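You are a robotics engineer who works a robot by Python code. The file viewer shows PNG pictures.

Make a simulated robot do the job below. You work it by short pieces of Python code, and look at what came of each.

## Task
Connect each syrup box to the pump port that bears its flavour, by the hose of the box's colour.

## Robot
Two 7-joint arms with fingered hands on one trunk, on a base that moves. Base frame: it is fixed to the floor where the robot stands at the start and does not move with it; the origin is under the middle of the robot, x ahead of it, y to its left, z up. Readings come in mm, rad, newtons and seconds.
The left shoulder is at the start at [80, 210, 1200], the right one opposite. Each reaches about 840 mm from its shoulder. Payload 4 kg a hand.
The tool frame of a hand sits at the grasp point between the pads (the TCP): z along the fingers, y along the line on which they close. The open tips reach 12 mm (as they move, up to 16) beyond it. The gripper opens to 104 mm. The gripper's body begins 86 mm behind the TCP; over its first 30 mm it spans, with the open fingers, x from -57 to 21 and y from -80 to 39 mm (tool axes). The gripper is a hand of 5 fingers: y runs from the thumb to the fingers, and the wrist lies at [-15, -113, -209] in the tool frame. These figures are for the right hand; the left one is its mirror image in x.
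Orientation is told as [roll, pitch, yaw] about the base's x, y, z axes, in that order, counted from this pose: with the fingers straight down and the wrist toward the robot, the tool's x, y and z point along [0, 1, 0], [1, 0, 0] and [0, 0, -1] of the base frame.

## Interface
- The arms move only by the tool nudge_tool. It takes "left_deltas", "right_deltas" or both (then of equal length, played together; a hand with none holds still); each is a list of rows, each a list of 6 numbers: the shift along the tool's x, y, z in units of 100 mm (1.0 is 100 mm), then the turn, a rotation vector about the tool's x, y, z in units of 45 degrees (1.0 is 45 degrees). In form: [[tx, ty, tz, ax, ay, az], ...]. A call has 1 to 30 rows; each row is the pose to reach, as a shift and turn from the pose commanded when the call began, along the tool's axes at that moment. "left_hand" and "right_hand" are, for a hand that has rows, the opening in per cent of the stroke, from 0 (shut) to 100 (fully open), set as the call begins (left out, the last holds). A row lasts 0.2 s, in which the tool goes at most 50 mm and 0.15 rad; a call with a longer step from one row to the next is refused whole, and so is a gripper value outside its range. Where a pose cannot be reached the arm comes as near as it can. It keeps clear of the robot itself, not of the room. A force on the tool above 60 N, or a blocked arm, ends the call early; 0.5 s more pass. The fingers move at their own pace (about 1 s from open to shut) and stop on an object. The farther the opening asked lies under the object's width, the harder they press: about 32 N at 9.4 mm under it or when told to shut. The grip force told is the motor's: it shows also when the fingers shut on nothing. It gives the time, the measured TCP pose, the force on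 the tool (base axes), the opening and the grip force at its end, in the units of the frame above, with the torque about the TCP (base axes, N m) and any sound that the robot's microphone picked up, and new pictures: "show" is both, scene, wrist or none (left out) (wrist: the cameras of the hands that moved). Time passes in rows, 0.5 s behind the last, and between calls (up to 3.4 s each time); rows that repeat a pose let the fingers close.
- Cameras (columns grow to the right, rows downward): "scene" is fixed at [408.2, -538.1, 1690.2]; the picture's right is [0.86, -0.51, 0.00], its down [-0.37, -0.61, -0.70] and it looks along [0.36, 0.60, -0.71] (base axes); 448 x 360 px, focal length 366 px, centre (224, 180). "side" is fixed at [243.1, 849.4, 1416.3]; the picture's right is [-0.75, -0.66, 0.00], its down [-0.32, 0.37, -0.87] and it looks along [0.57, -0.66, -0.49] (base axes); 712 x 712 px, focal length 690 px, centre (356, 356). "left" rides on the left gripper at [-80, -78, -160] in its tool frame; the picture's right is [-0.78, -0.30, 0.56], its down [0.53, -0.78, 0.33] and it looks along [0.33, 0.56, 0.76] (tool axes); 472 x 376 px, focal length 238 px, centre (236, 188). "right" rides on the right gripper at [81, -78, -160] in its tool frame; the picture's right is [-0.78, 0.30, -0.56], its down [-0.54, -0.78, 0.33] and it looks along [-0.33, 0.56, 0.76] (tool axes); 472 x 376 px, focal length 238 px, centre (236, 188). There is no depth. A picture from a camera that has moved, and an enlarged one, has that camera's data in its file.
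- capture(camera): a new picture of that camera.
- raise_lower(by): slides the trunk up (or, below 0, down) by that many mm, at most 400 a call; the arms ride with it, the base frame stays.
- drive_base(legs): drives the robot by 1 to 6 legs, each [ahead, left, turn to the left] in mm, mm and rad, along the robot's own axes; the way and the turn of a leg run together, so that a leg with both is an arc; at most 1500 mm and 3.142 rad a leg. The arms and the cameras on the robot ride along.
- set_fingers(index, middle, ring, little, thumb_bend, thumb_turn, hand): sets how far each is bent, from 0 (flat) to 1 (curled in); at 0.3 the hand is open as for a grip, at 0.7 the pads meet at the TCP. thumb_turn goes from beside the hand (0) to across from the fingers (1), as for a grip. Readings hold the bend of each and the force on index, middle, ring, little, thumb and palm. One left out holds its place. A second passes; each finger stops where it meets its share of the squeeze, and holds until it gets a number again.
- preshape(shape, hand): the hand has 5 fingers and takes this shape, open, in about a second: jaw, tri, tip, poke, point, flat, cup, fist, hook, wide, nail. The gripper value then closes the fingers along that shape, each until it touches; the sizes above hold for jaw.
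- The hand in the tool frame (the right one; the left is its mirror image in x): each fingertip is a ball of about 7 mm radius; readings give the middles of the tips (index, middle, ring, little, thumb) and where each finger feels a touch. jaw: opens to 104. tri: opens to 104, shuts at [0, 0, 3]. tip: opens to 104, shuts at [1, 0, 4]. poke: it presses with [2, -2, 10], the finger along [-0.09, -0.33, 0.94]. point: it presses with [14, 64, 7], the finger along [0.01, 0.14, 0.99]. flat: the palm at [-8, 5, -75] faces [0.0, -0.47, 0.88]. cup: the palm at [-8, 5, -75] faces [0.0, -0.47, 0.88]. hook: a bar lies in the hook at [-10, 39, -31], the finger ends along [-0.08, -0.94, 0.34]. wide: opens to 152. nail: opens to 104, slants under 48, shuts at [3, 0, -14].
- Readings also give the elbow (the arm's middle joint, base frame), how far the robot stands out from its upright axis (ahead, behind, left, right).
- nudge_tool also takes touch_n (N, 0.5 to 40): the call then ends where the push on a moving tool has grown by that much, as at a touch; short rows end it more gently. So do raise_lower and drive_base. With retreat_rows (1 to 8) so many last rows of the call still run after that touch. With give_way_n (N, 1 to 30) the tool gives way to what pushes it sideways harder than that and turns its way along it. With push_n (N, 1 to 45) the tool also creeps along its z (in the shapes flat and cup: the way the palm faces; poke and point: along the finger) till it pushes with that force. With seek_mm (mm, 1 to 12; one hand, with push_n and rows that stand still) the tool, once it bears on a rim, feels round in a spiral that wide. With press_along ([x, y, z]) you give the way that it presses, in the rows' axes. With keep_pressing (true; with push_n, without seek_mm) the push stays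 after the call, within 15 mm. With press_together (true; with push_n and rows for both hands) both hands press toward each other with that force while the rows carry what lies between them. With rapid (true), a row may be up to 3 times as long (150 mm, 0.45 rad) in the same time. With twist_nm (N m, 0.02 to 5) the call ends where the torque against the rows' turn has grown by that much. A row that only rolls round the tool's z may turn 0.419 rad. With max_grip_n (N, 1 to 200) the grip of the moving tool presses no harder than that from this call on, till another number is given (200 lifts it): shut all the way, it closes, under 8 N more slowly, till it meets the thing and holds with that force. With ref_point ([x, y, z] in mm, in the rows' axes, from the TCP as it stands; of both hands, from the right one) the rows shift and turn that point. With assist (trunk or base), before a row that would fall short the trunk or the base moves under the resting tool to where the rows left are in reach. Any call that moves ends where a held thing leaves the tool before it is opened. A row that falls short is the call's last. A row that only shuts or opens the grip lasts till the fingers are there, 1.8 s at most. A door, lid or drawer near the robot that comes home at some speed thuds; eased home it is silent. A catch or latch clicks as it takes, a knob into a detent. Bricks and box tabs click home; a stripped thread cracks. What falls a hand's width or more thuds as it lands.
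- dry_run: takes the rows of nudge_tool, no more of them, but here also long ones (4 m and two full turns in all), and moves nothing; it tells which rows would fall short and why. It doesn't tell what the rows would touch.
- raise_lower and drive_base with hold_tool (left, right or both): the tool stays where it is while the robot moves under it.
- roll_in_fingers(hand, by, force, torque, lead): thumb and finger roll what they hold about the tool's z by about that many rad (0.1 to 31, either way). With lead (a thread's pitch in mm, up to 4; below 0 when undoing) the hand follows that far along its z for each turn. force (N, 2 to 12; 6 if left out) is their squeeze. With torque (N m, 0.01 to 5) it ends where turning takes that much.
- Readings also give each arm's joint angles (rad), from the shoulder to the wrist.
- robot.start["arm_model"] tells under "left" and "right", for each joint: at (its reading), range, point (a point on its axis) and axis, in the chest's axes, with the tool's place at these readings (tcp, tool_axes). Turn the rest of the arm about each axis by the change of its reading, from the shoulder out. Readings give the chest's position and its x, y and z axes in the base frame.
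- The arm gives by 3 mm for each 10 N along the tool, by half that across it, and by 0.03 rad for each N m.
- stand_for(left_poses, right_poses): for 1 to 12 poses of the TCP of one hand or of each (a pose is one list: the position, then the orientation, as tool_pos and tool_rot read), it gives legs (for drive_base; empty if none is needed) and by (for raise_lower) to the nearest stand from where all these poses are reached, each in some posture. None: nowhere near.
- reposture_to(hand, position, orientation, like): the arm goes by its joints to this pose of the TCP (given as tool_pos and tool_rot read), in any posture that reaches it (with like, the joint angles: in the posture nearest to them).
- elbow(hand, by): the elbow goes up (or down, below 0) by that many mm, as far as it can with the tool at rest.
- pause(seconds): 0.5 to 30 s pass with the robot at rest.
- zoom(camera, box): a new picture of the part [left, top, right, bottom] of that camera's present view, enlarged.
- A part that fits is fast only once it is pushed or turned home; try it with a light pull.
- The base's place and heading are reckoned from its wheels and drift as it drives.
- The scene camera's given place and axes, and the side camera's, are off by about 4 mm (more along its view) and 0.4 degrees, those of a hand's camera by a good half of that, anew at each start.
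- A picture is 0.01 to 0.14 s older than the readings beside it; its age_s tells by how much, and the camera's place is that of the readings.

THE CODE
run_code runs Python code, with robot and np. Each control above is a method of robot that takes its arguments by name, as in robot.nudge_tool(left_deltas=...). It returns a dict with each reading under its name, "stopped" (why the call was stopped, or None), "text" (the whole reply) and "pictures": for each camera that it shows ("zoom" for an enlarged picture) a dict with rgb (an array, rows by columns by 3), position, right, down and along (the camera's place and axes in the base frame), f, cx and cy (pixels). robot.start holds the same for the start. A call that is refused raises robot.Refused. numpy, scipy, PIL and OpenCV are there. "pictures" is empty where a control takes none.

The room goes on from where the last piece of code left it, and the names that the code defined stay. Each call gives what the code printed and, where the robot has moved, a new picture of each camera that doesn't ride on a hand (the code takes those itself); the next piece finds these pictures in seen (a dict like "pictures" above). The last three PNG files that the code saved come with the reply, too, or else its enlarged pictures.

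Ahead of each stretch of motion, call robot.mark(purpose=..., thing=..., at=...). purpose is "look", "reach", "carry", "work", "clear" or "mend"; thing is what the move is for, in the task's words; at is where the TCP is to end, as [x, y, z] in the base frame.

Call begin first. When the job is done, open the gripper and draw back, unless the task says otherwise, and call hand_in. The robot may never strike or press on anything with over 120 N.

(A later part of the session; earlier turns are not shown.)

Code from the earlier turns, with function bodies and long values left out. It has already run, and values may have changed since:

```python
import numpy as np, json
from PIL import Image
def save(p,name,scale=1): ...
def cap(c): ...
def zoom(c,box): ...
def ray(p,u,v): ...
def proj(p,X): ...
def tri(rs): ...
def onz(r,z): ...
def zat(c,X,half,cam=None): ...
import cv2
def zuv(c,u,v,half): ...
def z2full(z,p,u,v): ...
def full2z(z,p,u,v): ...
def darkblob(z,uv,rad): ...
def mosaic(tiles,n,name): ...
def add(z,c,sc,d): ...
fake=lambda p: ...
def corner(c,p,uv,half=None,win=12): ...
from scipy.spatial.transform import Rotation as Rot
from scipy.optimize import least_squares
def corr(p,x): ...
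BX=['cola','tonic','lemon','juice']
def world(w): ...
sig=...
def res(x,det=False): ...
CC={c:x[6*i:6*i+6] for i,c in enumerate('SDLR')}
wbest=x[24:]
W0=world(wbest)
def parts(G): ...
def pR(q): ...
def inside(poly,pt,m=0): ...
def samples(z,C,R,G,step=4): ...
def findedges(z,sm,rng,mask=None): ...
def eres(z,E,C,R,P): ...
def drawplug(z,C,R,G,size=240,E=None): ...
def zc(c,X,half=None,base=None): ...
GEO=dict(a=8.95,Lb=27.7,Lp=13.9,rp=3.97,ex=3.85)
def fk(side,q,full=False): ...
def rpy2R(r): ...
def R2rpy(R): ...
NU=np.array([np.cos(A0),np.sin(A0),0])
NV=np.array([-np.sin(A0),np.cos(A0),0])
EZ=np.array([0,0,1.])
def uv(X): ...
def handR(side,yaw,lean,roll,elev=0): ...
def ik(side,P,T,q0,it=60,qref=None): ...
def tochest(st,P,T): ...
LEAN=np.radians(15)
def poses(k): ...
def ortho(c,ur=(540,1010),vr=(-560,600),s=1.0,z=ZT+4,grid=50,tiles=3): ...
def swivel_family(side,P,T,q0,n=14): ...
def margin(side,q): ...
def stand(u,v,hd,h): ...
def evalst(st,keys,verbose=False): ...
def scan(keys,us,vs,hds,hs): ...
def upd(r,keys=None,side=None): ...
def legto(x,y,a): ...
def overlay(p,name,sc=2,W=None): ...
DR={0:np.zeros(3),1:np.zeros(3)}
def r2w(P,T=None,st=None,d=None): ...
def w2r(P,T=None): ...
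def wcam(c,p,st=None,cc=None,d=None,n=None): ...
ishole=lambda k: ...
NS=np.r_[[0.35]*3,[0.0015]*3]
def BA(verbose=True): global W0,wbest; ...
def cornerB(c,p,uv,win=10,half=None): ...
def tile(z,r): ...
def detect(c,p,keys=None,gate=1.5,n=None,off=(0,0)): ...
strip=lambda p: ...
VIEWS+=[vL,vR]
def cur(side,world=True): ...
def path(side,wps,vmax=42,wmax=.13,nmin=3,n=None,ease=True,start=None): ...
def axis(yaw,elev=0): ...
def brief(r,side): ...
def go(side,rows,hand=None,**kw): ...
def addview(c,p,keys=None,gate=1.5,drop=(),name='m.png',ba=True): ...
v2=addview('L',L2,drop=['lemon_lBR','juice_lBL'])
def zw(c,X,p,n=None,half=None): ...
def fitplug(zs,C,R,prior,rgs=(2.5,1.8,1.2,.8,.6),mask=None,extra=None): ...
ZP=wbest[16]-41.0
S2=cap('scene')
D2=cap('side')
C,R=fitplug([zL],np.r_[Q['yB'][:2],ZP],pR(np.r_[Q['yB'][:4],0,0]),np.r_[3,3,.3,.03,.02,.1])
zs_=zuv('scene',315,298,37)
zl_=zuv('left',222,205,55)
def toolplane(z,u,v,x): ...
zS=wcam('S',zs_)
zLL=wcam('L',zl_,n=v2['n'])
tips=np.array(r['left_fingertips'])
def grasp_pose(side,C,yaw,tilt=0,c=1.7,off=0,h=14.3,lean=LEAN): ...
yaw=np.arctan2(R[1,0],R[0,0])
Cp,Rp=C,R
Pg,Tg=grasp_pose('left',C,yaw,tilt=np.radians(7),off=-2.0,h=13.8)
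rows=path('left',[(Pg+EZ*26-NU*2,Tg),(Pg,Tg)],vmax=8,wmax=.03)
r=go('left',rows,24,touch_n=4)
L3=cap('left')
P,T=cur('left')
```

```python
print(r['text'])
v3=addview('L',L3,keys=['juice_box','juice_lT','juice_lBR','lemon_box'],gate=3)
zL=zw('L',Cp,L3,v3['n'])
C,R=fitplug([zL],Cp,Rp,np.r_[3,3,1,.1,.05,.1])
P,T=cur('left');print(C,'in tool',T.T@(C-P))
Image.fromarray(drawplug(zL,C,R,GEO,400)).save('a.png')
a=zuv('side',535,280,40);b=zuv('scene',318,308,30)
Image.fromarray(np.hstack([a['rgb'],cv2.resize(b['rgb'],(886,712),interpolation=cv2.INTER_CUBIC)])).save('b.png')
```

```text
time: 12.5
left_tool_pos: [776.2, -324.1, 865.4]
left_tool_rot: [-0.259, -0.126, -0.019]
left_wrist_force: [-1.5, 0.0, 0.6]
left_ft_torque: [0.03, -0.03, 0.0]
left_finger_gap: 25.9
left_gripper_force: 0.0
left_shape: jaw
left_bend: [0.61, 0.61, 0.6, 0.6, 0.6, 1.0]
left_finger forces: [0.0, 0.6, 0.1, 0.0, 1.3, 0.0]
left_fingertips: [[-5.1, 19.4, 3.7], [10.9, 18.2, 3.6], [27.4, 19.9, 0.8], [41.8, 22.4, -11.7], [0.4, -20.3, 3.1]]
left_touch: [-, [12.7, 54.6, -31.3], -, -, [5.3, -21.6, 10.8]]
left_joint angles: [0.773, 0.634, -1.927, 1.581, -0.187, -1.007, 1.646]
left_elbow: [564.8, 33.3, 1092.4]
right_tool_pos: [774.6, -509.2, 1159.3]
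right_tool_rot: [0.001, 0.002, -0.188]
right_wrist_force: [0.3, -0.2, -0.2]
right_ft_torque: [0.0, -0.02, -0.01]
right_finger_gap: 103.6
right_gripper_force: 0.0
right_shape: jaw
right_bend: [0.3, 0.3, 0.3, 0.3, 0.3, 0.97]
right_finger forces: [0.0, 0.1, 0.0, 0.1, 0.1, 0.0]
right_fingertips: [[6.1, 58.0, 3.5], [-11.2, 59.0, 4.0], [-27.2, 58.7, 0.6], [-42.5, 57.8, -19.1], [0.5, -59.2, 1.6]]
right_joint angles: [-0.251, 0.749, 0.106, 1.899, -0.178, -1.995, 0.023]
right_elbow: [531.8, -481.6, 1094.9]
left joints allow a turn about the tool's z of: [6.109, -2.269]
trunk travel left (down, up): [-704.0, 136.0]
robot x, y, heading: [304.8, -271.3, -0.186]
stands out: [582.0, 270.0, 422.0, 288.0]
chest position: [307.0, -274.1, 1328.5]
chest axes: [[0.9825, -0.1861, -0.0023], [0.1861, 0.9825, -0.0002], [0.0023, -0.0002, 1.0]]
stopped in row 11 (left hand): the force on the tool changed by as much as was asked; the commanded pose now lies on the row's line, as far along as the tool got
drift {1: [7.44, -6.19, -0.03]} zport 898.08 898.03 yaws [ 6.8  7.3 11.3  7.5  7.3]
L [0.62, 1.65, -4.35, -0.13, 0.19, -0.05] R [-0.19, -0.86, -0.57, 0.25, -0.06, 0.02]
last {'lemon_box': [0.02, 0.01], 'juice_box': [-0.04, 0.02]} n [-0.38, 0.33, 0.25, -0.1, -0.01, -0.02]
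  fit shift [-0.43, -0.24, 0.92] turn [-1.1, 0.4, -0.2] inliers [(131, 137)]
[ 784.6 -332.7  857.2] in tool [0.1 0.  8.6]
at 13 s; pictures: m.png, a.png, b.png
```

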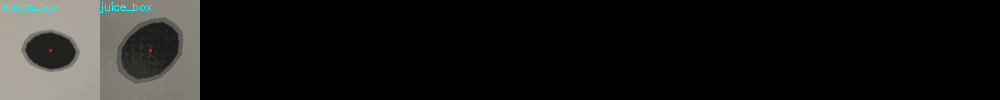

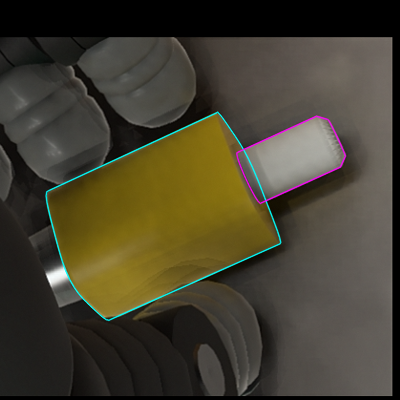

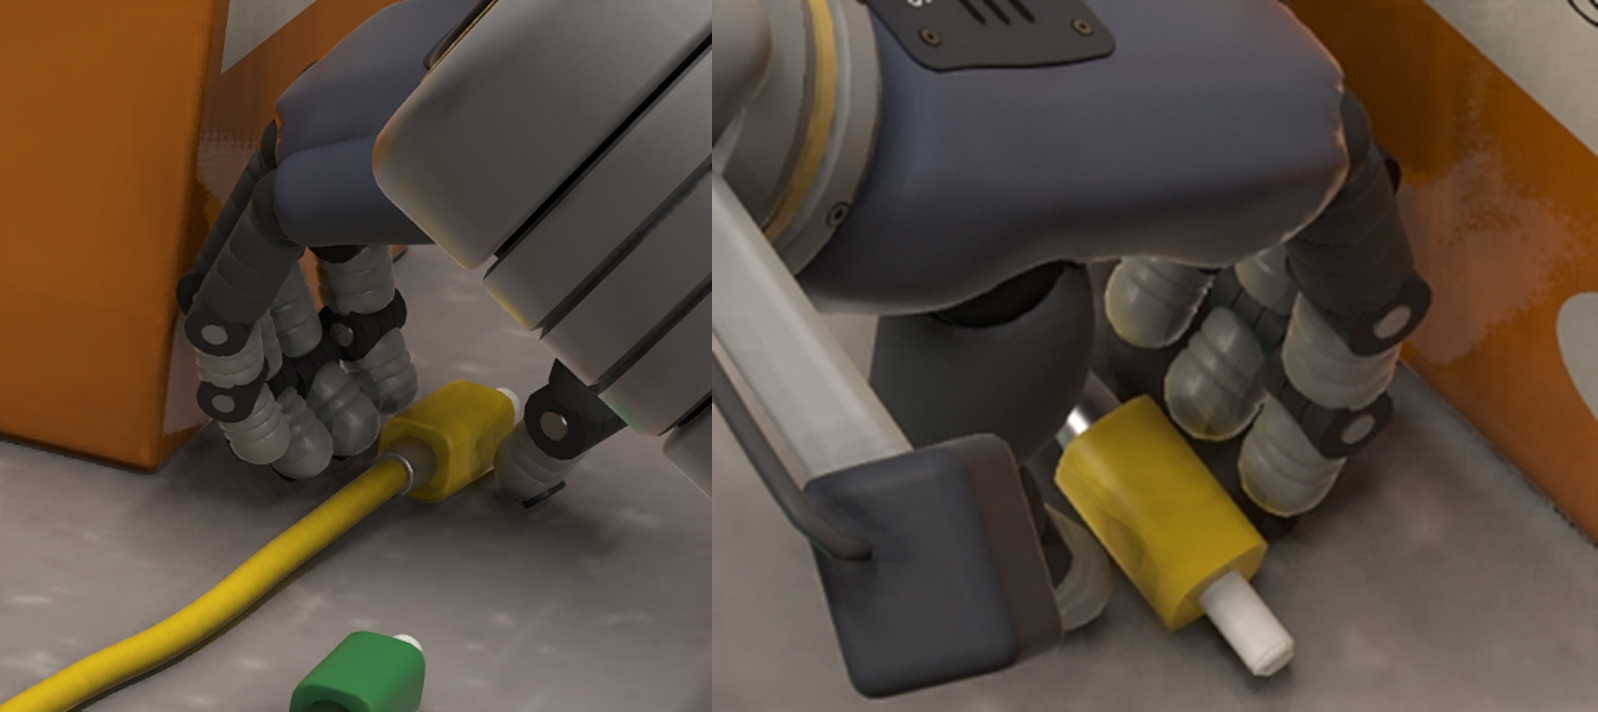

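```python
print('touch z',(P+T@[5.3,-21.6,10.8])[2],'knuckle',uv(P+T@[12.7,54.6,-31.3]))
Z6=[0.]*6
r=go('left',[Z6,Z6],6);print(r['left_fingertips'],r.get('left_touch'))
L4=cap('left')
zL=zw('L',C,L4,v3['n'])
C,R=fitplug([zL],C,R,np.r_[3,3,1,.15,.05,.1])
P,T=cur('left');print(C,'in tool',T.T@(C-P),np.round(T.T@R,3).tolist())
Image.fromarray(drawplug(zL,C,R,GEO,400)).save('a.png')
a=zuv('side',535,280,40);b=zuv('scene',318,308,30)
Image.fromarray(np.hstack([a['rgb'],cv2.resize(b['rgb'],(886,712),interpolation=cv2.INTER_CUBIC)])).save('b.png')
```

```text
touch z 850.9819304920592 knuckle [ 789.2 -413.5  899.1]
t=13.6 left uv=[ 737.9 -426.1  865.1] F=[0.3, 0.1, -0.9] M=[0.01, -0.01, 0.02] gap=13.1 grip=27.0 ff=[16.6, 6.5, 1.9, 0.1, 25.3, 0.0]
  q [0.771, 0.635, -1.923, 1.58, -0.182, -1.005, 1.642] elbow [ 573.4  -46.3 1091.7]
  >> left joints allow a turn about the tool's z of: [6.109, -2.269]
[[-5.8, 14.7, 3.8], [12.1, 15.4, 4.2], [27.2, 9.8, -0.4], [43.4, 12.0, -11.6], [-0.9, -12.6, 2.1]] [[-5.3, 11.4, 4.5], [11.1, 9.6, 3.5], [25.1, 5.8, 1.2], None, [-2.0, -7.1, 3.4]]
  fit shift [0.94, 2.06, -0.16] turn [-2.1, -1.9, 2.5] inliers [(93, 107)]
[ 786.7 -333.7  857. ] in tool [-1.2  0.2  8.8] [[-0.974, 0.083, -0.213], [0.047, 0.985, 0.168], [0.223, 0.154, -0.963]]
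at 14 s; pictures: scene, side, a.png, b.png
```

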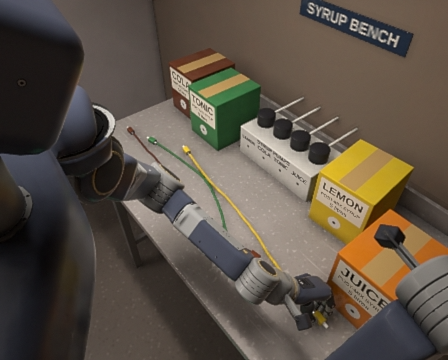

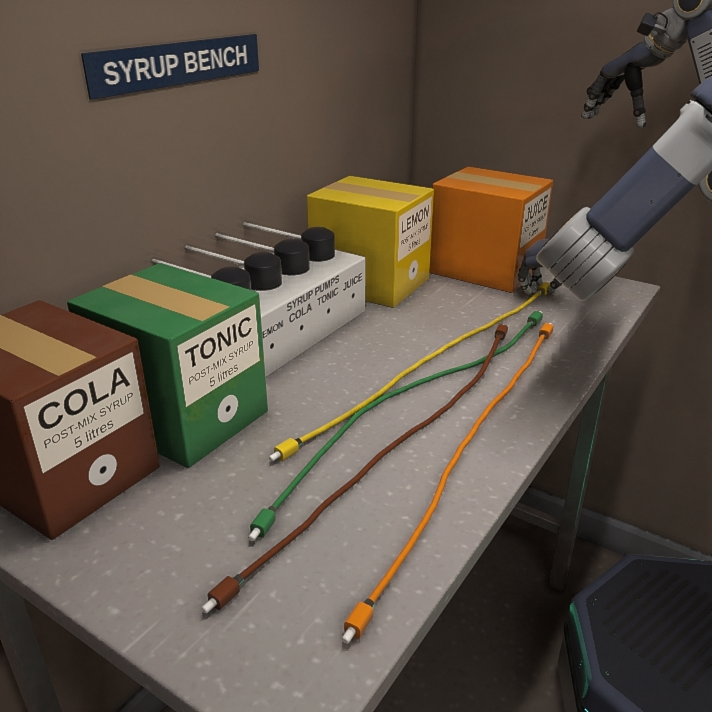

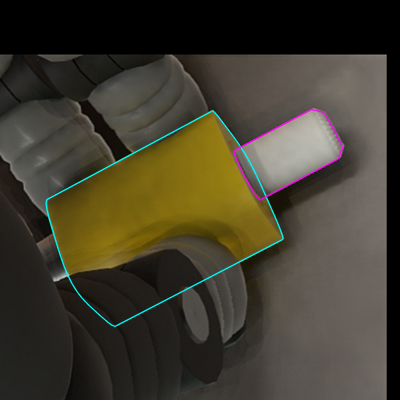

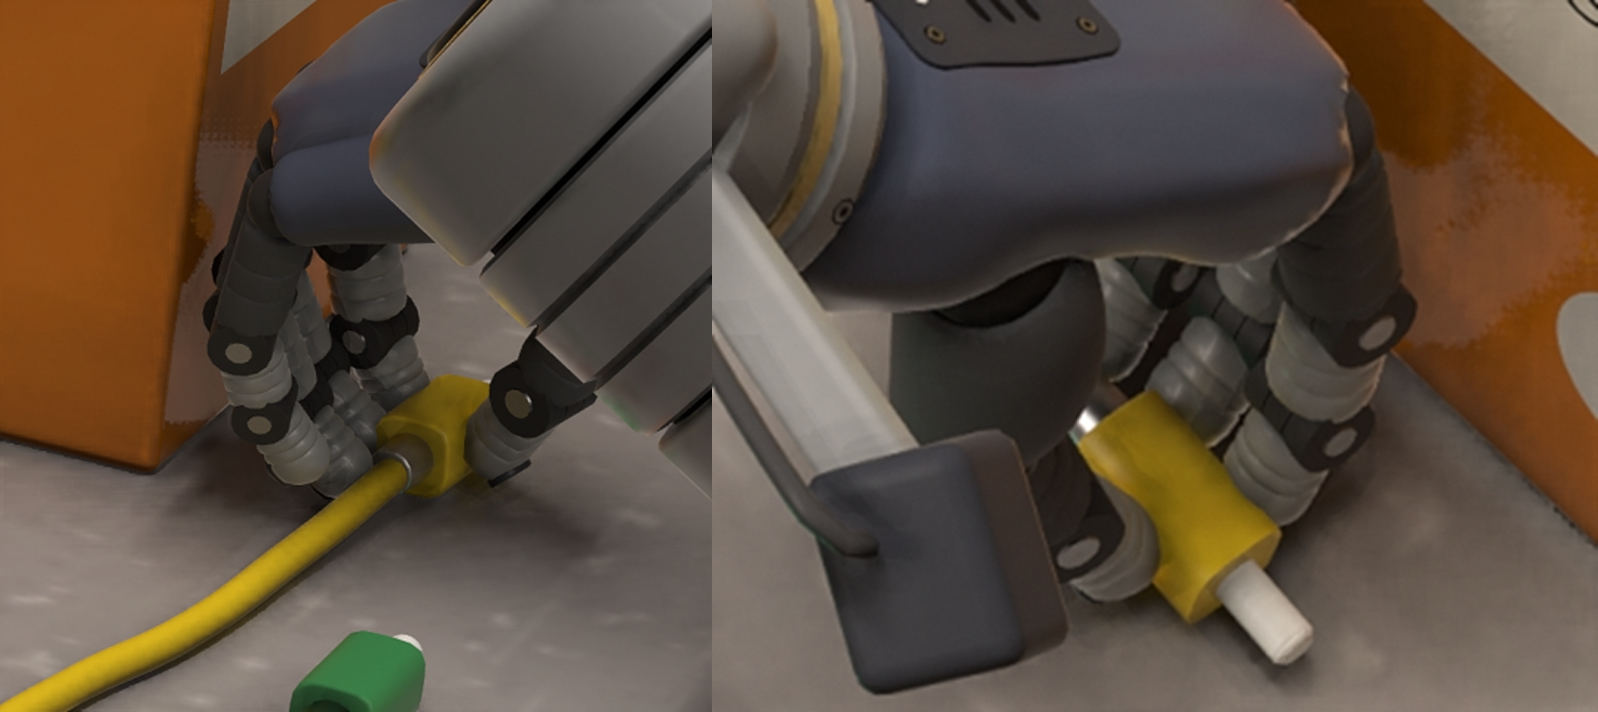

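```python
ZCON=[(900.7,0.9)]
import inspect
def BA(verbose=True):
    global wbest,W0,ZP
    sts=[s for s in DR if s>0];hv=[v for v in VIEWS if v['c'] in 'LR']
    x0=np.concatenate([CC[c] for c in 'SDLR']+[wbest]+[DR[s] for s in sts]+[v.get('n',np.zeros(6)) for v in hv])
    o1=24+len(wbest);o2=o1+3*len(sts)
    def f(x,det=False):
        W=world(x[24:o1]);r=[];pr=[];j=0;dd=[]
        for v in VIEWS:
            c=v['c'];cc=x[6*'SDLR'.index(c):][:6];n=None;d=np.zeros(3)
            if c in 'LR':
                n=x[o2+6*j:][:6];j+=1;pr.append(n/NS)
                if v['st']>0:d=x[o1+3*sts.index(v['st']):][:3]
            q=wcam(c,v['p'],v['st'],cc,d,n);ks=list(v['obs'])
            if not ks: dd.append({});continue
            e=proj(q,np.array([W[k] for k in ks]))-np.array([v['obs'][k] for k in ks])
            r.append((e/np.array([[.08 if ishole(k) else .15] for k in ks])).ravel());dd.append(dict(zip(ks,e)))
        for i,c in enumerate('SDLR'): pr.append(x[6*i:6*i+6]/(sig[c]*[1.4,1.4,1.8,1.2,1.2,1.2]))
        pr.append(x[o1:o2]/np.tile([30,30,.05],len(sts)))
        pr.append([(x[24+16]-z)/s for z,s in ZCON]+[(x[24+16]-x[24+25])/.2])
        r=np.concatenate(r);r=np.sign(r)*np.sqrt(2*2.25*(np.sqrt(1+r*r/2.25)-1))
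        return dd if det else np.concatenate([r]+pr)
    s=least_squares(f,x0,x_scale='jac',max_nfev=12,ftol=1e-5);x=s.x
    for i,c in enumerate('SDLR'):CC[c]=x[6*i:6*i+6]
    wbest=x[24:o1];W0=world(wbest);ZP=wbest[16]-41.0
    for i,t in enumerate(sts):DR[t]=x[o1+3*i:][:3]
    for j,v in enumerate(hv):v['n']=x[o2+6*j:][:6]
    if verbose:
        print('drift',{t:np.round(DR[t]*[1,1,57.3],2).tolist() for t in sts},'zport',round(wbest[16],2),'yaws',np.degrees(wbest[[2,5,8,11,14]]))
        print('L',np.round(CC['L']*[1,1,1,57.3,57.3,57.3],2).tolist(),'R',np.round(CC['R']*[1,1,1,57.3,57.3,57.3],2).tolist())
        print('last',{k:np.round(e,2).tolist() for k,e in f(x,True)[-1].items()},'n',np.round(hv[-1]['n']*[1,1,1,57.3,57.3,57.3],2).tolist())
BA();print(CC['S'][:3],CC['D'][:3])
def hspheres(side,yt=16):
    S=np.array([[6,yt,4,8],[7,yt+10,-6,9],[9,yt*.6+24,-32,10],[12,28,-72,12],[-11,yt,4,8],[-12,yt*.6+33,-31,10],[-10,28,-75,12],[-27,yt,0,8],[-29,yt*.6+29,-33,10],[-42,yt,-12,8],[-45,yt*.6+24,-40,10],[-46,20,-75,12],
      [0,-yt,3,9],[0,-yt-10,-13,11],[0,-38,-55,15],[0,-35,-85,20],[0,-5,-95,24],[-33,-5,-95,24],[-15,-35,-108,36],[-15,-52,-128,42],[-15,-75,-158,50],[-15,-113,-209,72],[85.6,-86,-171,24],[55,-80,-165,12]],float)
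    if side=='left':S[:,0]*=-1
    return S
def portdir(port):
    i=14 if port.startswith('p_') else 3*BX.index(port[:-4])+2
    return wbest[i]
def obstacles():
    O={}
    for b in BX: O[b]=(W0[b+'_box'],portdir(b+'_box'),np.array([0,-79,-50.]),np.array([191,79,141.]))
    c=(W0['p_cola']+W0['p_tonic'])/2
    O['pump']=(c,portdir('p_cola'),np.array([0,-160,-50.]),np.array([130,160,62.]));O['domes']=(c,portdir('p_cola'),np.array([30,-145,0.]),np.array([100,145,115.]))
    return O
def clearance(side,P,T,yt=16,skip=()):
    S=hspheres(side,yt);X=S[:,:3]@T.T+P;best=(1e9,)
    for k,(o,a,lo,hi) in obstacles().items():
        Y=(X-o)@Rot.from_euler('z',a).as_matrix();d=np.linalg.norm(np.maximum(np.maximum(lo-Y,Y-hi),0),axis=1)-S[:,3]
        d[list(skip)]=1e9;i=int(np.argmin(d));best=min(best,(round(float(d[i]),1),k,i))
    return best
def rowposes(side,rows,start=None):
    P0,T0=start or cur(side)
    return [(P0+T0@np.array(w[:3])*100,T0@Rot.from_rotvec(np.array(w[3:])*np.pi/4).as_matrix()) for w in rows]
def check(side,rows,yt=16):
    print(len(rows),'rows',[clearance(side,P,T,yt) for P,T in rowposes(side,rows)])
    print(robot.dry_run(**{side+'_deltas':rows})['text'].split('fingertips')[0])
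def alignrot(a,b):
    c=np.cross(a,b);s=np.linalg.norm(c)
    return np.eye(3) if s<1e-9 else Rot.from_rotvec(c/s*np.arctan2(s,a@b)).as_matrix()
TIPX=GEO['Lb']/2+GEO['Lp']
def insert_pose(side,port,Ct,Rt,roll,gap,T=None):
    a=portdir(port);n=axis(a)
    if T is None:T=handR(side,a,LEAN,np.radians(roll))
    T=alignrot(T@Rt[:,0],n)@T
    return W0[port]-n*gap-T@(Ct+Rt[:,0]*TIPX),T
zL=zw('L',C,L4,v3['n']);zS=zw('S',C,S2);zD=zw('D',C,D2)
C,R=fitplug([zL,zS,zD],C+[0,0,2],R,np.r_[3,3,3,.15,.05,.1])
P,T=cur('left');Ct,Rt=T.T@(C-P),T.T@R;print(C,'in tool',Ct,np.round(Rt,3).tolist())
mosaic([drawplug(z,C,R,GEO,330) for z in(zL,zS,zD)],3,'a.png')
def U(u,v,z): return u*NU+v*NV+z*EZ
Pi,Ti=insert_pose('left','lemon_box',Ct,Rt,35,45)
wps=[(U(728,-424,895),handR('left',np.radians(-88),LEAN,np.radians(-3))),(U(745,-345,945),handR('left',np.radians(-45),LEAN,np.radians(18))),(U(815,-298,930),handR('left',np.radians(-5),LEAN,np.radians(32))),(Pi,Ti)]
rows=path('left',wps);check('left',rows)
print('home',clearance('left',*insert_pose('left','lemon_box',Ct,Rt,35,-14)),clearance('left',*insert_pose('left','lemon_box',Ct,Rt,35,-14),skip=range(4)))
```

```text
drift {1: [7.24, -6.07, -0.04]} zport 900.13 yaws [ 6.8  7.3 11.3  7.5  7.3]
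L [0.28, 1.31, -6.28, -0.13, 0.19, -0.05] R [0.67, -0.71, -2.22, 0.24, -0.06, 0.03]
last {'lemon_box': [0.02, 0.01], 'juice_box': [-0.03, 0.01]} n [-0.44, 0.2, 0.27, -0.07, -0.01, -0.04]
[ 1.7 -1.   0.1] [-0.  -1.1  0.7]
  fit shift [-0.62, -1.29, 0.66] turn [3.7, 2.2, 1.7] inliers [(61, 107), (110, 128), (53, 62)]
[ 785.4 -333.1  859.7] in tool [-1.4 -0.5  5.9] [[-0.962, 0.096, -0.256], [0.07, 0.992, 0.107], [0.264, 0.084, -0.961]]
17 rows [(3.1, 'juice', 5), (7.1, 'juice', 5), (6.4, 'juice', 5), (10.9, 'juice', 2), (13.6, 'juice', 2), (26.1, 'juice', 1), (38.2, 'juice', 1), (48.0, 'juice', 0), (56.4, 'juice', 0), (56.5, 'juice', 12), (56.1, 'juice', 12), (57.0, 'juice', 13), (61.4, 'juice', 13), (68.8, 'juice', 13), (75.9, 'juice', 13), (66.4, 'lemon', 22), (56.7, 'lemon', 22)]
every row is in reach
left 
home (0.7, 'lemon', 1) (8.0, 'lemon', 12)
at 14 s; pictures: scene, side, a.png
```

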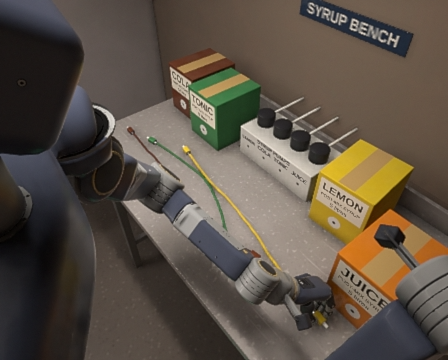

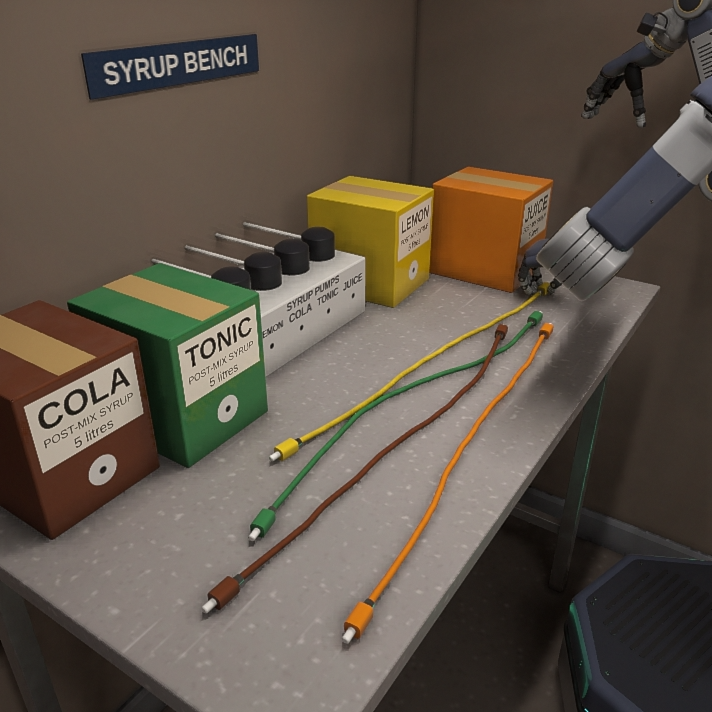

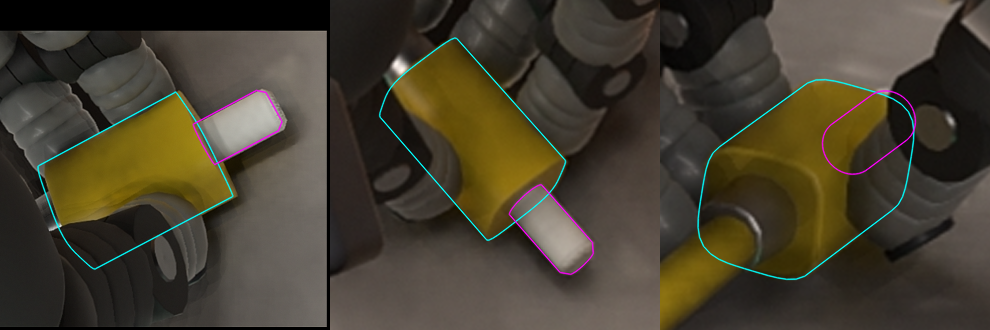

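```python
robot.mark(purpose='carry',thing='yellow hose plug to the LEMON box',at=w2r(insert_pose('left','lemon_box',Ct,Rt,35,-14)[0]).round().tolist())
r=go('left',rows);print(r['left_fingertips'],r.get('left_touch'))
L5=cap('left');overlay(wcam('L',L5),'a.png')
```

```text
t=17.6 left uv=[ 874.6 -288.6  904. ] F=[0.9, -1.0, -0.3] M=[0.02, -0.01, 0.02] gap=8.2 grip=6.8 ff=[5.5, 2.5, 0.3, 0.0, 8.9, 0.0]
  q [0.618, 0.606, -1.0, 1.344, 0.298, -1.517, 2.405] elbow [ 566.   -79.5 1077.8]
  >> left joints allow a turn about the tool's z of: [6.283, -1.222]
[[-5.1, 12.4, 4.8], [10.8, 13.0, 3.8], [28.0, 8.3, 0.1], [42.0, 7.2, -11.7], [-0.9, -15.8, 3.6]] [[-6.5, 8.3, 5.5], [9.6, 8.6, 4.5], [24.2, 3.4, 0.5], None, [-0.6, -9.9, 3.1]]
at 18 s; pictures: scene, side, a.png
```

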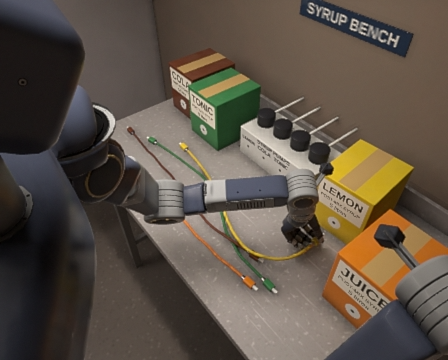

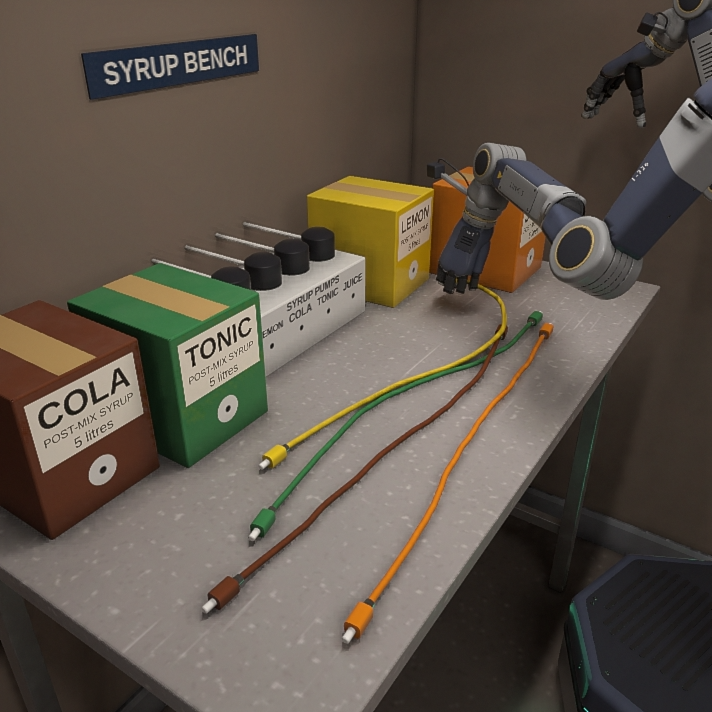

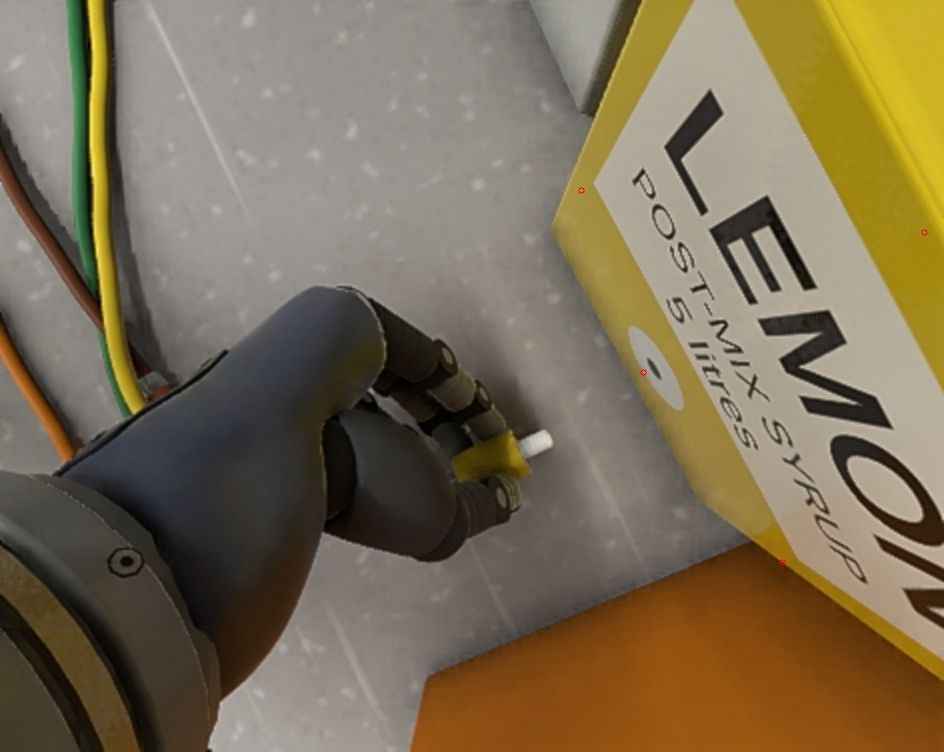

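```python
v5=dict(c='L',p=strip(L5),st=1,obs={})
o={}
for k,uv_ in {'lemon_lBL':(594,183),'lemon_lBR':(800,565)}.items():
    o[k],t=cornerB('left',L5,np.array(uv_)/2)
z=zuv('left',327,184,39);cen,a=darkblob(z,full2z(z,L5,327,184),25);o['lemon_box']=z2full(z,L5,*cen);print(o,a)
v5['obs']=o;VIEWS.append(v5);BA()
overlay(wcam('L',L5,n=v5['n']),'a.png')
P,T=cur('left');C,R=P+T@Ct,T@Rt
a=zw('D',C,D2);b=zw('S',C,S2)
Image.fromarray(np.hstack([a['rgb'],cv2.resize(b['rgb'],(886,712),interpolation=cv2.INTER_CUBIC)])).save('b.png')
```

```text
{'lemon_lBL': array([297. ,  91.5], dtype=float32), 'lemon_lBR': None, 'lemon_box': array([327.4, 184.4])} 1051
Traceback (most recent call last):
  File "code32", line 6, in <module>
    v5['obs']=o;VIEWS.append(v5);BA()
                                 ~~^^
  File "code30", line 24, in BA
    s=least_squares(f,x0,x_scale='jac',max_nfev=12,ftol=1e-5);x=s.x
  File "code30", line 17, in f
    e=proj(q,np.array([W[k] for k in ks]))-np.array([v['obs'][k] for k in ks])
                                           ~~~~~~~~^^^^^^^^^^^^^^^^^^^^^^^^^^^
ValueError: setting an array element with a sequence. The requested array has an inhomogeneous shape after 1 dimensions. The detected shape was (3,) + inhomogeneous part.
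at 19 s; pictures: 282_zoom.png, 283_zoom.png, 284_zoom.png
```

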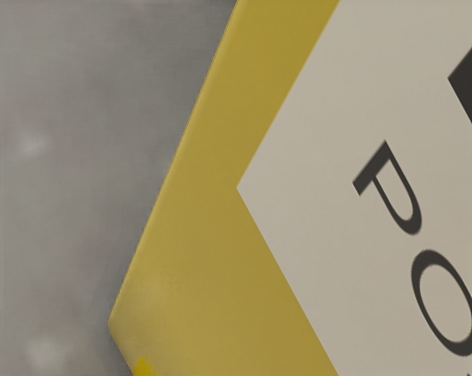

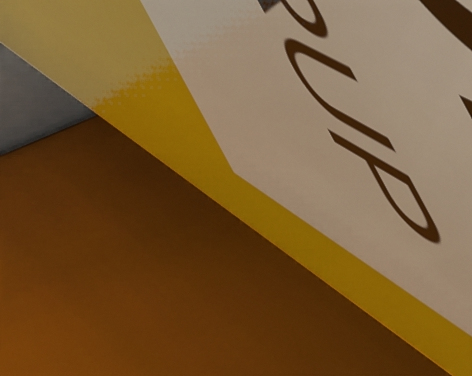

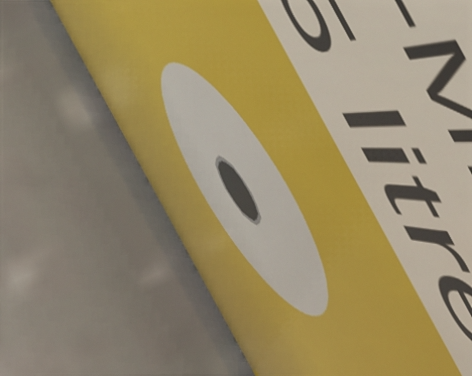

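```python
z=zuv('left',400,282.5,39);v5['obs']['lemon_lBR']=z2full(z,L5,235,173.5)
BA()
overlay(wcam('L',L5,n=v5['n']),'a.png')
P,T=cur('left');C,R=P+T@Ct,T@Rt
a=zw('D',C,D2);b=zw('S',C,S2)
Image.fromarray(np.hstack([a['rgb'],cv2.resize(b['rgb'],(886,712),interpolation=cv2.INTER_CUBIC)])).save('b.png')
```

```text
drift {1: [6.99, -6.03, -0.04]} zport 899.9 yaws [ 6.8  7.3 11.3  7.5  7.3]
L [-1.64, 0.61, -4.46, -0.13, 0.18, -0.03] R [-0.24, -3.02, -1.66, 0.25, -0.06, 0.03]
last {'lemon_lBL': [0.01, -0.02], 'lemon_lBR': [-0.09, -0.04], 'lemon_box': [0.03, 0.02]} n [0.01, 0.07, 0.29, 0.01, -0.02, 0.05]
at 19 s; pictures: a.png, b.png
```

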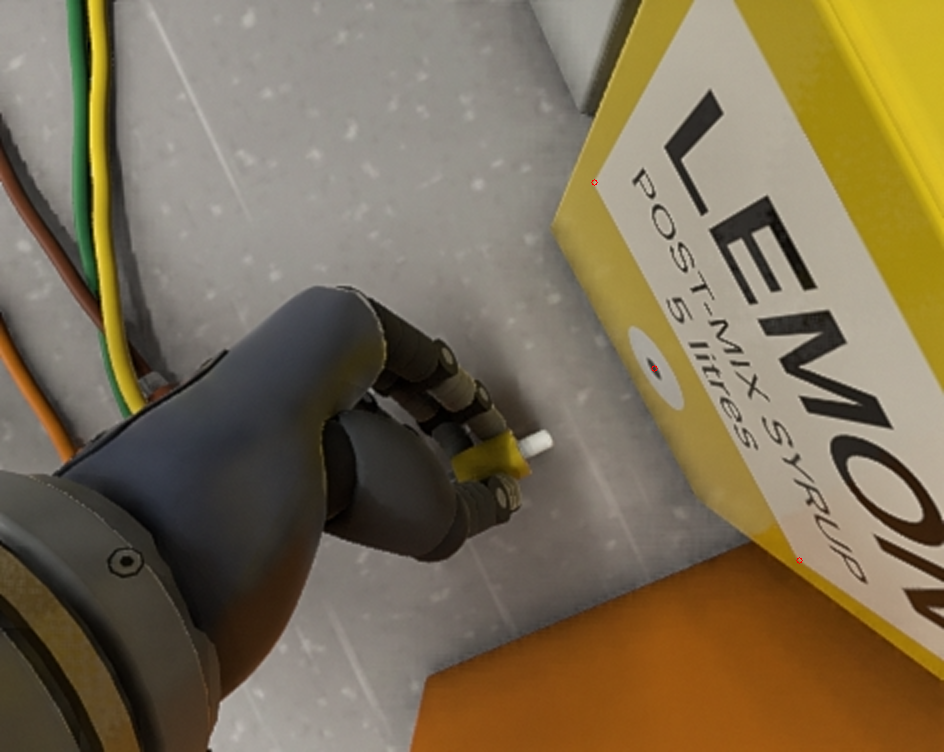

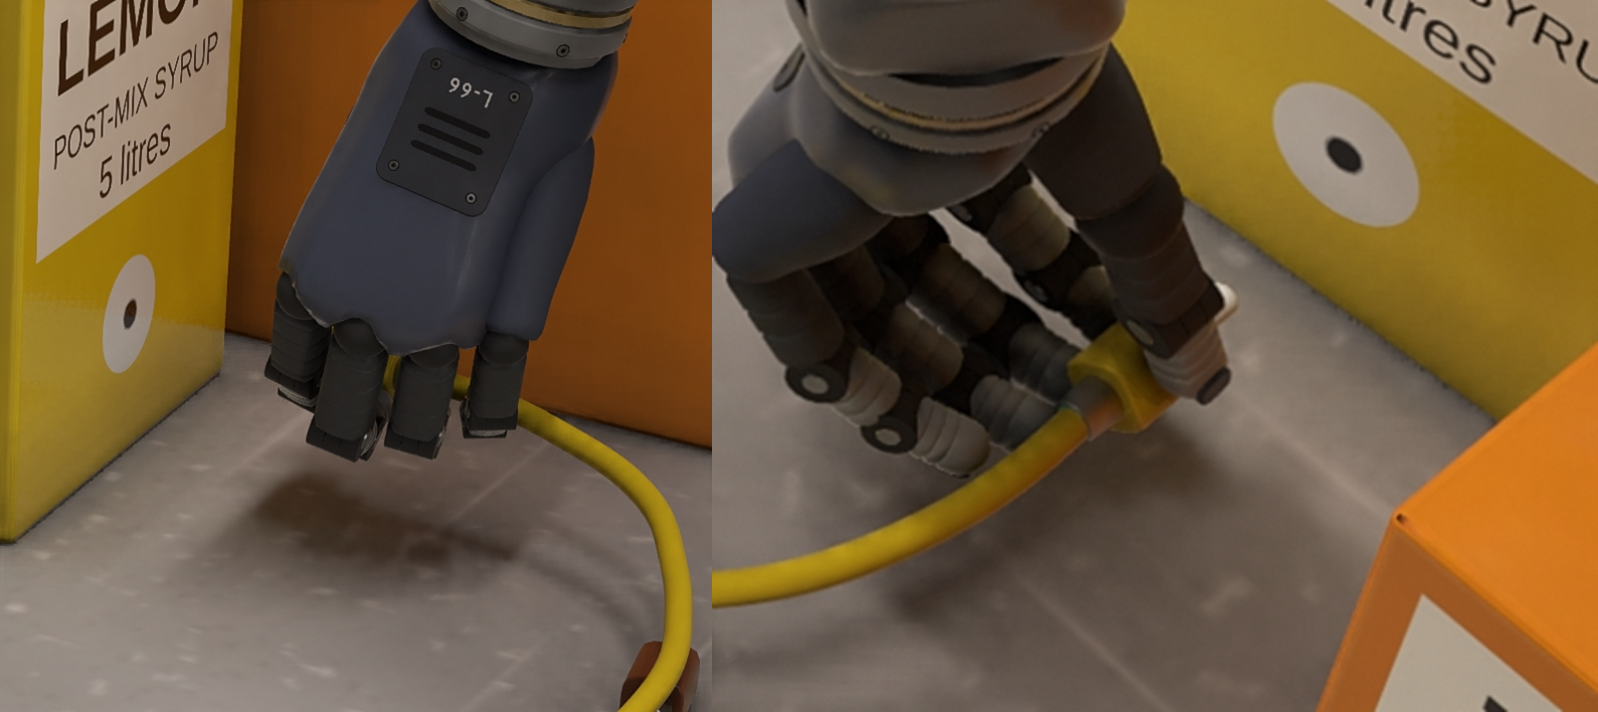

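```python
def relport(port,C,R):
    a=portdir(port);B=Rot.from_euler('z',a).as_matrix();t=B.T@(C+R[:,0]*TIPX-W0[port]);ax=B.T@R[:,0]
    print(f'  tip vs {port}: depth {t[0]:.2f} left {t[1]:.2f} up {t[2]:.2f} | yaw {np.degrees(np.arctan2(ax[1],ax[0])):.1f} elev {np.degrees(np.arcsin(ax[2])):.1f}')
    return t
def occl(side,z,P,T,C,tips):
    "mask: edge points that the hand's spheres may hide"
    return None
zL=zw('L',C,L5,v5['n']);zS=zw('S',C,S2)
# start from the hand camera alone, at the depth known from the grasp
C1,R1_=fitplug([zL],C,R,np.r_[3,3,1,.15,.1,.1],rgs=(3.5,2.5,1.8,1.2,.8,.6));relport('lemon_box',C1,R1_);print(T.T@(C1-P))
C2,R2_=fitplug([zL,zS],C1,R1_,np.r_[3,3,3,.15,.1,.1],rgs=(1.8,1.2,.8,.6,.6));relport('lemon_box',C2,R2_);print(T.T@(C2-P),np.round(T.T@R2_,3).tolist())
mosaic([drawplug(z,c_,r_,GEO,400) for c_,r_ in((C1,R1_),(C2,R2_)) for z in(zL,zS)],2,'a.png')
```

```text
fit shift [-0.92, 1.74, -0.94] turn [4.1, 0.9, -1.9] inliers [(104, 107)]
  tip vs lemon_box: depth -50.13 left -4.70 up -1.35 | yaw -2.1 elev 0.8
[-0.2  1.1  6.8]
  fit shift [0.02, 0.12, -0.31] turn [-0.8, 0.5, 0.3] inliers [(104, 107), (42, 82)]
  tip vs lemon_box: depth -50.11 left -4.84 up -1.94 | yaw -2.2 elev 0.2
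[-0.1  1.2  7.1] [[-0.957, 0.052, -0.284], [0.04, 0.998, 0.051], [0.286, 0.037, -0.957]]
at 19 s; pictures: a.png
```

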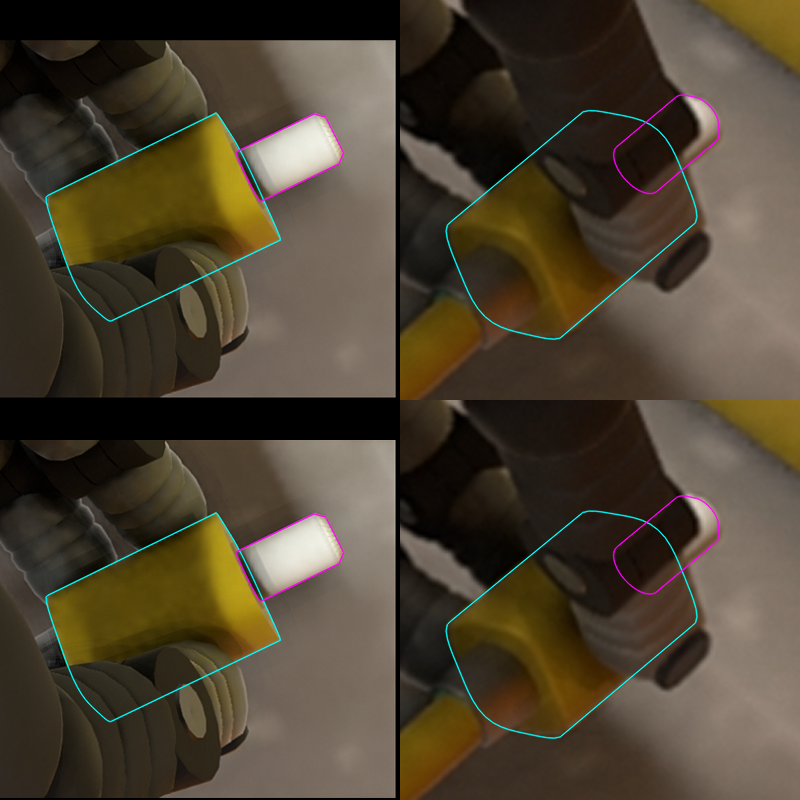

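```python
def curn(side,v):
    "tool pose with the picture's correction of the reading"
    P,T=cur(side);c=v['c'];a=wcam(c,v['p']);b=wcam(c,v['p'],n=v['n'])
    Ba=np.array([a['right'],a['down'],a['along']]).T;Bb=np.array([b['right'],b['down'],b['along']]).T;dR=Bb@Ba.T
    return b['position']+dR@(P-a['position']),dR@T
Pn,Tn=curn('left',v5);Ct,Rt=Tn.T@(C2-Pn),Tn.T@R2_;print(Ct)
Pi,Ti=insert_pose('left','lemon_box',Ct,Rt,35,12,T=Tn)
rows=path('left',[(Pi,Ti)],vmax=14,start=(Pn,Tn));rows+=[rows[-1]];print(len(rows))
r=go('left',rows,0);print(r['left_fingertips'],r.get('left_touch'))
L6=cap('left');overlay(wcam('L',L6),'a.png')
```

```text
[-0.3  1.   6.9]
6
t=20.0 left uv=[ 912.5 -279.2  906. ] F=[-0.3, -0.5, -0.9] M=[-0.02, 0.02, 0.03] gap=5.3 grip=32.0 ff=[19.2, 9.1, 1.2, 0.0, 31.2, 0.1]
  q [0.546, 0.703, -0.935, 1.189, 0.347, -1.475, 2.4] elbow [ 591.6  -82.3 1090.8]
  >> left joints allow a turn about the tool's z of: [6.283, -1.396]
[[-7.2, 13.7, 5.5], [10.8, 13.0, 3.8], [26.5, 7.1, 0.2], [41.7, 7.5, -11.5], [-1.8, -12.8, 3.4]] [[-7.7, 10.5, 5.2], [10.8, 8.1, 4.0], [23.5, 3.1, -0.6], None, [-2.2, -9.1, 3.4]]
at 20 s; pictures: scene, side, a.png
```

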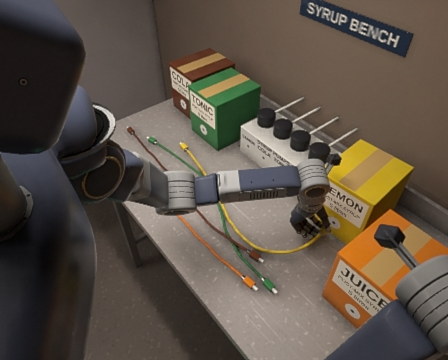

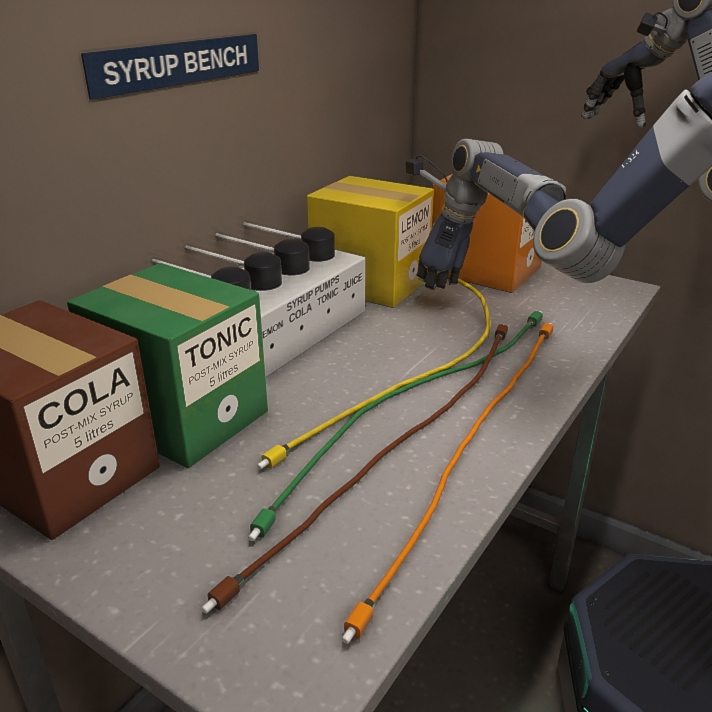

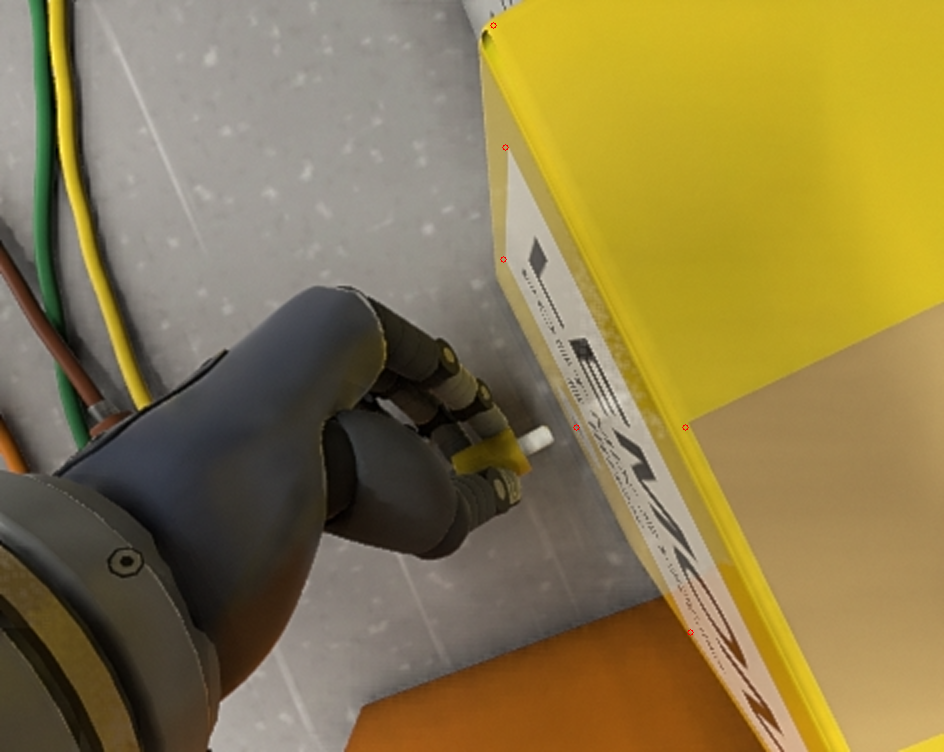

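```python
o={}
o['lemon_tFL'],t=cornerB('left',L6,np.array([688,421])/2)
z=zuv('left',280,215,39);save(z,'c.png',2)
z2=zuv('left',254,100,39);save(z2,'b.png',2);print(o)
v6=dict(c='L',p=strip(L6),st=1,obs={k:v for k,v in o.items() if v is not None});VIEWS.append(v6);BA()
Pn,Tn=curn('left',v6);C,R=Pn+Tn@Ct,Tn@Rt
zL=zw('L',C,L6,v6['n']);zS=zw('S',C,S2)
C1,R1_=fitplug([zL],C,R,np.r_[3,3,1,.15,.1,.1],rgs=(2.5,1.8,1.2,.8,.6));relport('lemon_box',C1,R1_);print(Tn.T@(C1-Pn))
C2,R2_=fitplug([zL,zS],C1,R1_,np.r_[3,3,3,.15,.1,.1],rgs=(1.8,1.2,.8,.6,.6));relport('lemon_box',C2,R2_);print(Tn.T@(C2-Pn),np.round(Tn.T@R2_,3).tolist())
mosaic([drawplug(z_,c_,r_,GEO,400) for c_,r_ in((C1,R1_),(C2,R2_)) for z_ in(zL,zS)],2,'a.png')
```

```text
{'lemon_tFL': array([344. , 211.1], dtype=float32)}
drift {1: [6.99, -6.25, -0.04]} zport 899.88 yaws [ 6.8  7.3 11.3  7.5  7.3]
L [-1.81, 0.78, -4.5, -0.11, 0.18, -0.03] R [-0.34, -3.05, -1.83, 0.24, -0.05, 0.04]
last {'lemon_tFL': [-0.0, 0.01]} n [-0.08, 0.2, 0.02, -0.01, -0.01, 0.01]
  fit shift [0.31, -0.6, -0.3] turn [-0.1, 1.5, 2.3] inliers [(95, 100)]
  tip vs lemon_box: depth -11.18 left 2.37 up -0.91 | yaw 1.1 elev -2.7
[-0.5  0.4  7.2]
  fit shift [0.03, -0.07, -0.0] turn [-2.1, -0.5, -0.0] inliers [(93, 98), (55, 78)]
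  tip vs lemon_box: depth -11.15 left 2.45 up -0.69 | yaw 1.4 elev -2.3
[-0.6  0.3  7.2] [[-0.949, 0.103, -0.298], [0.079, 0.993, 0.09], [0.305, 0.062, -0.95]]
at 20 s; pictures: c.png, b.png, a.png
```

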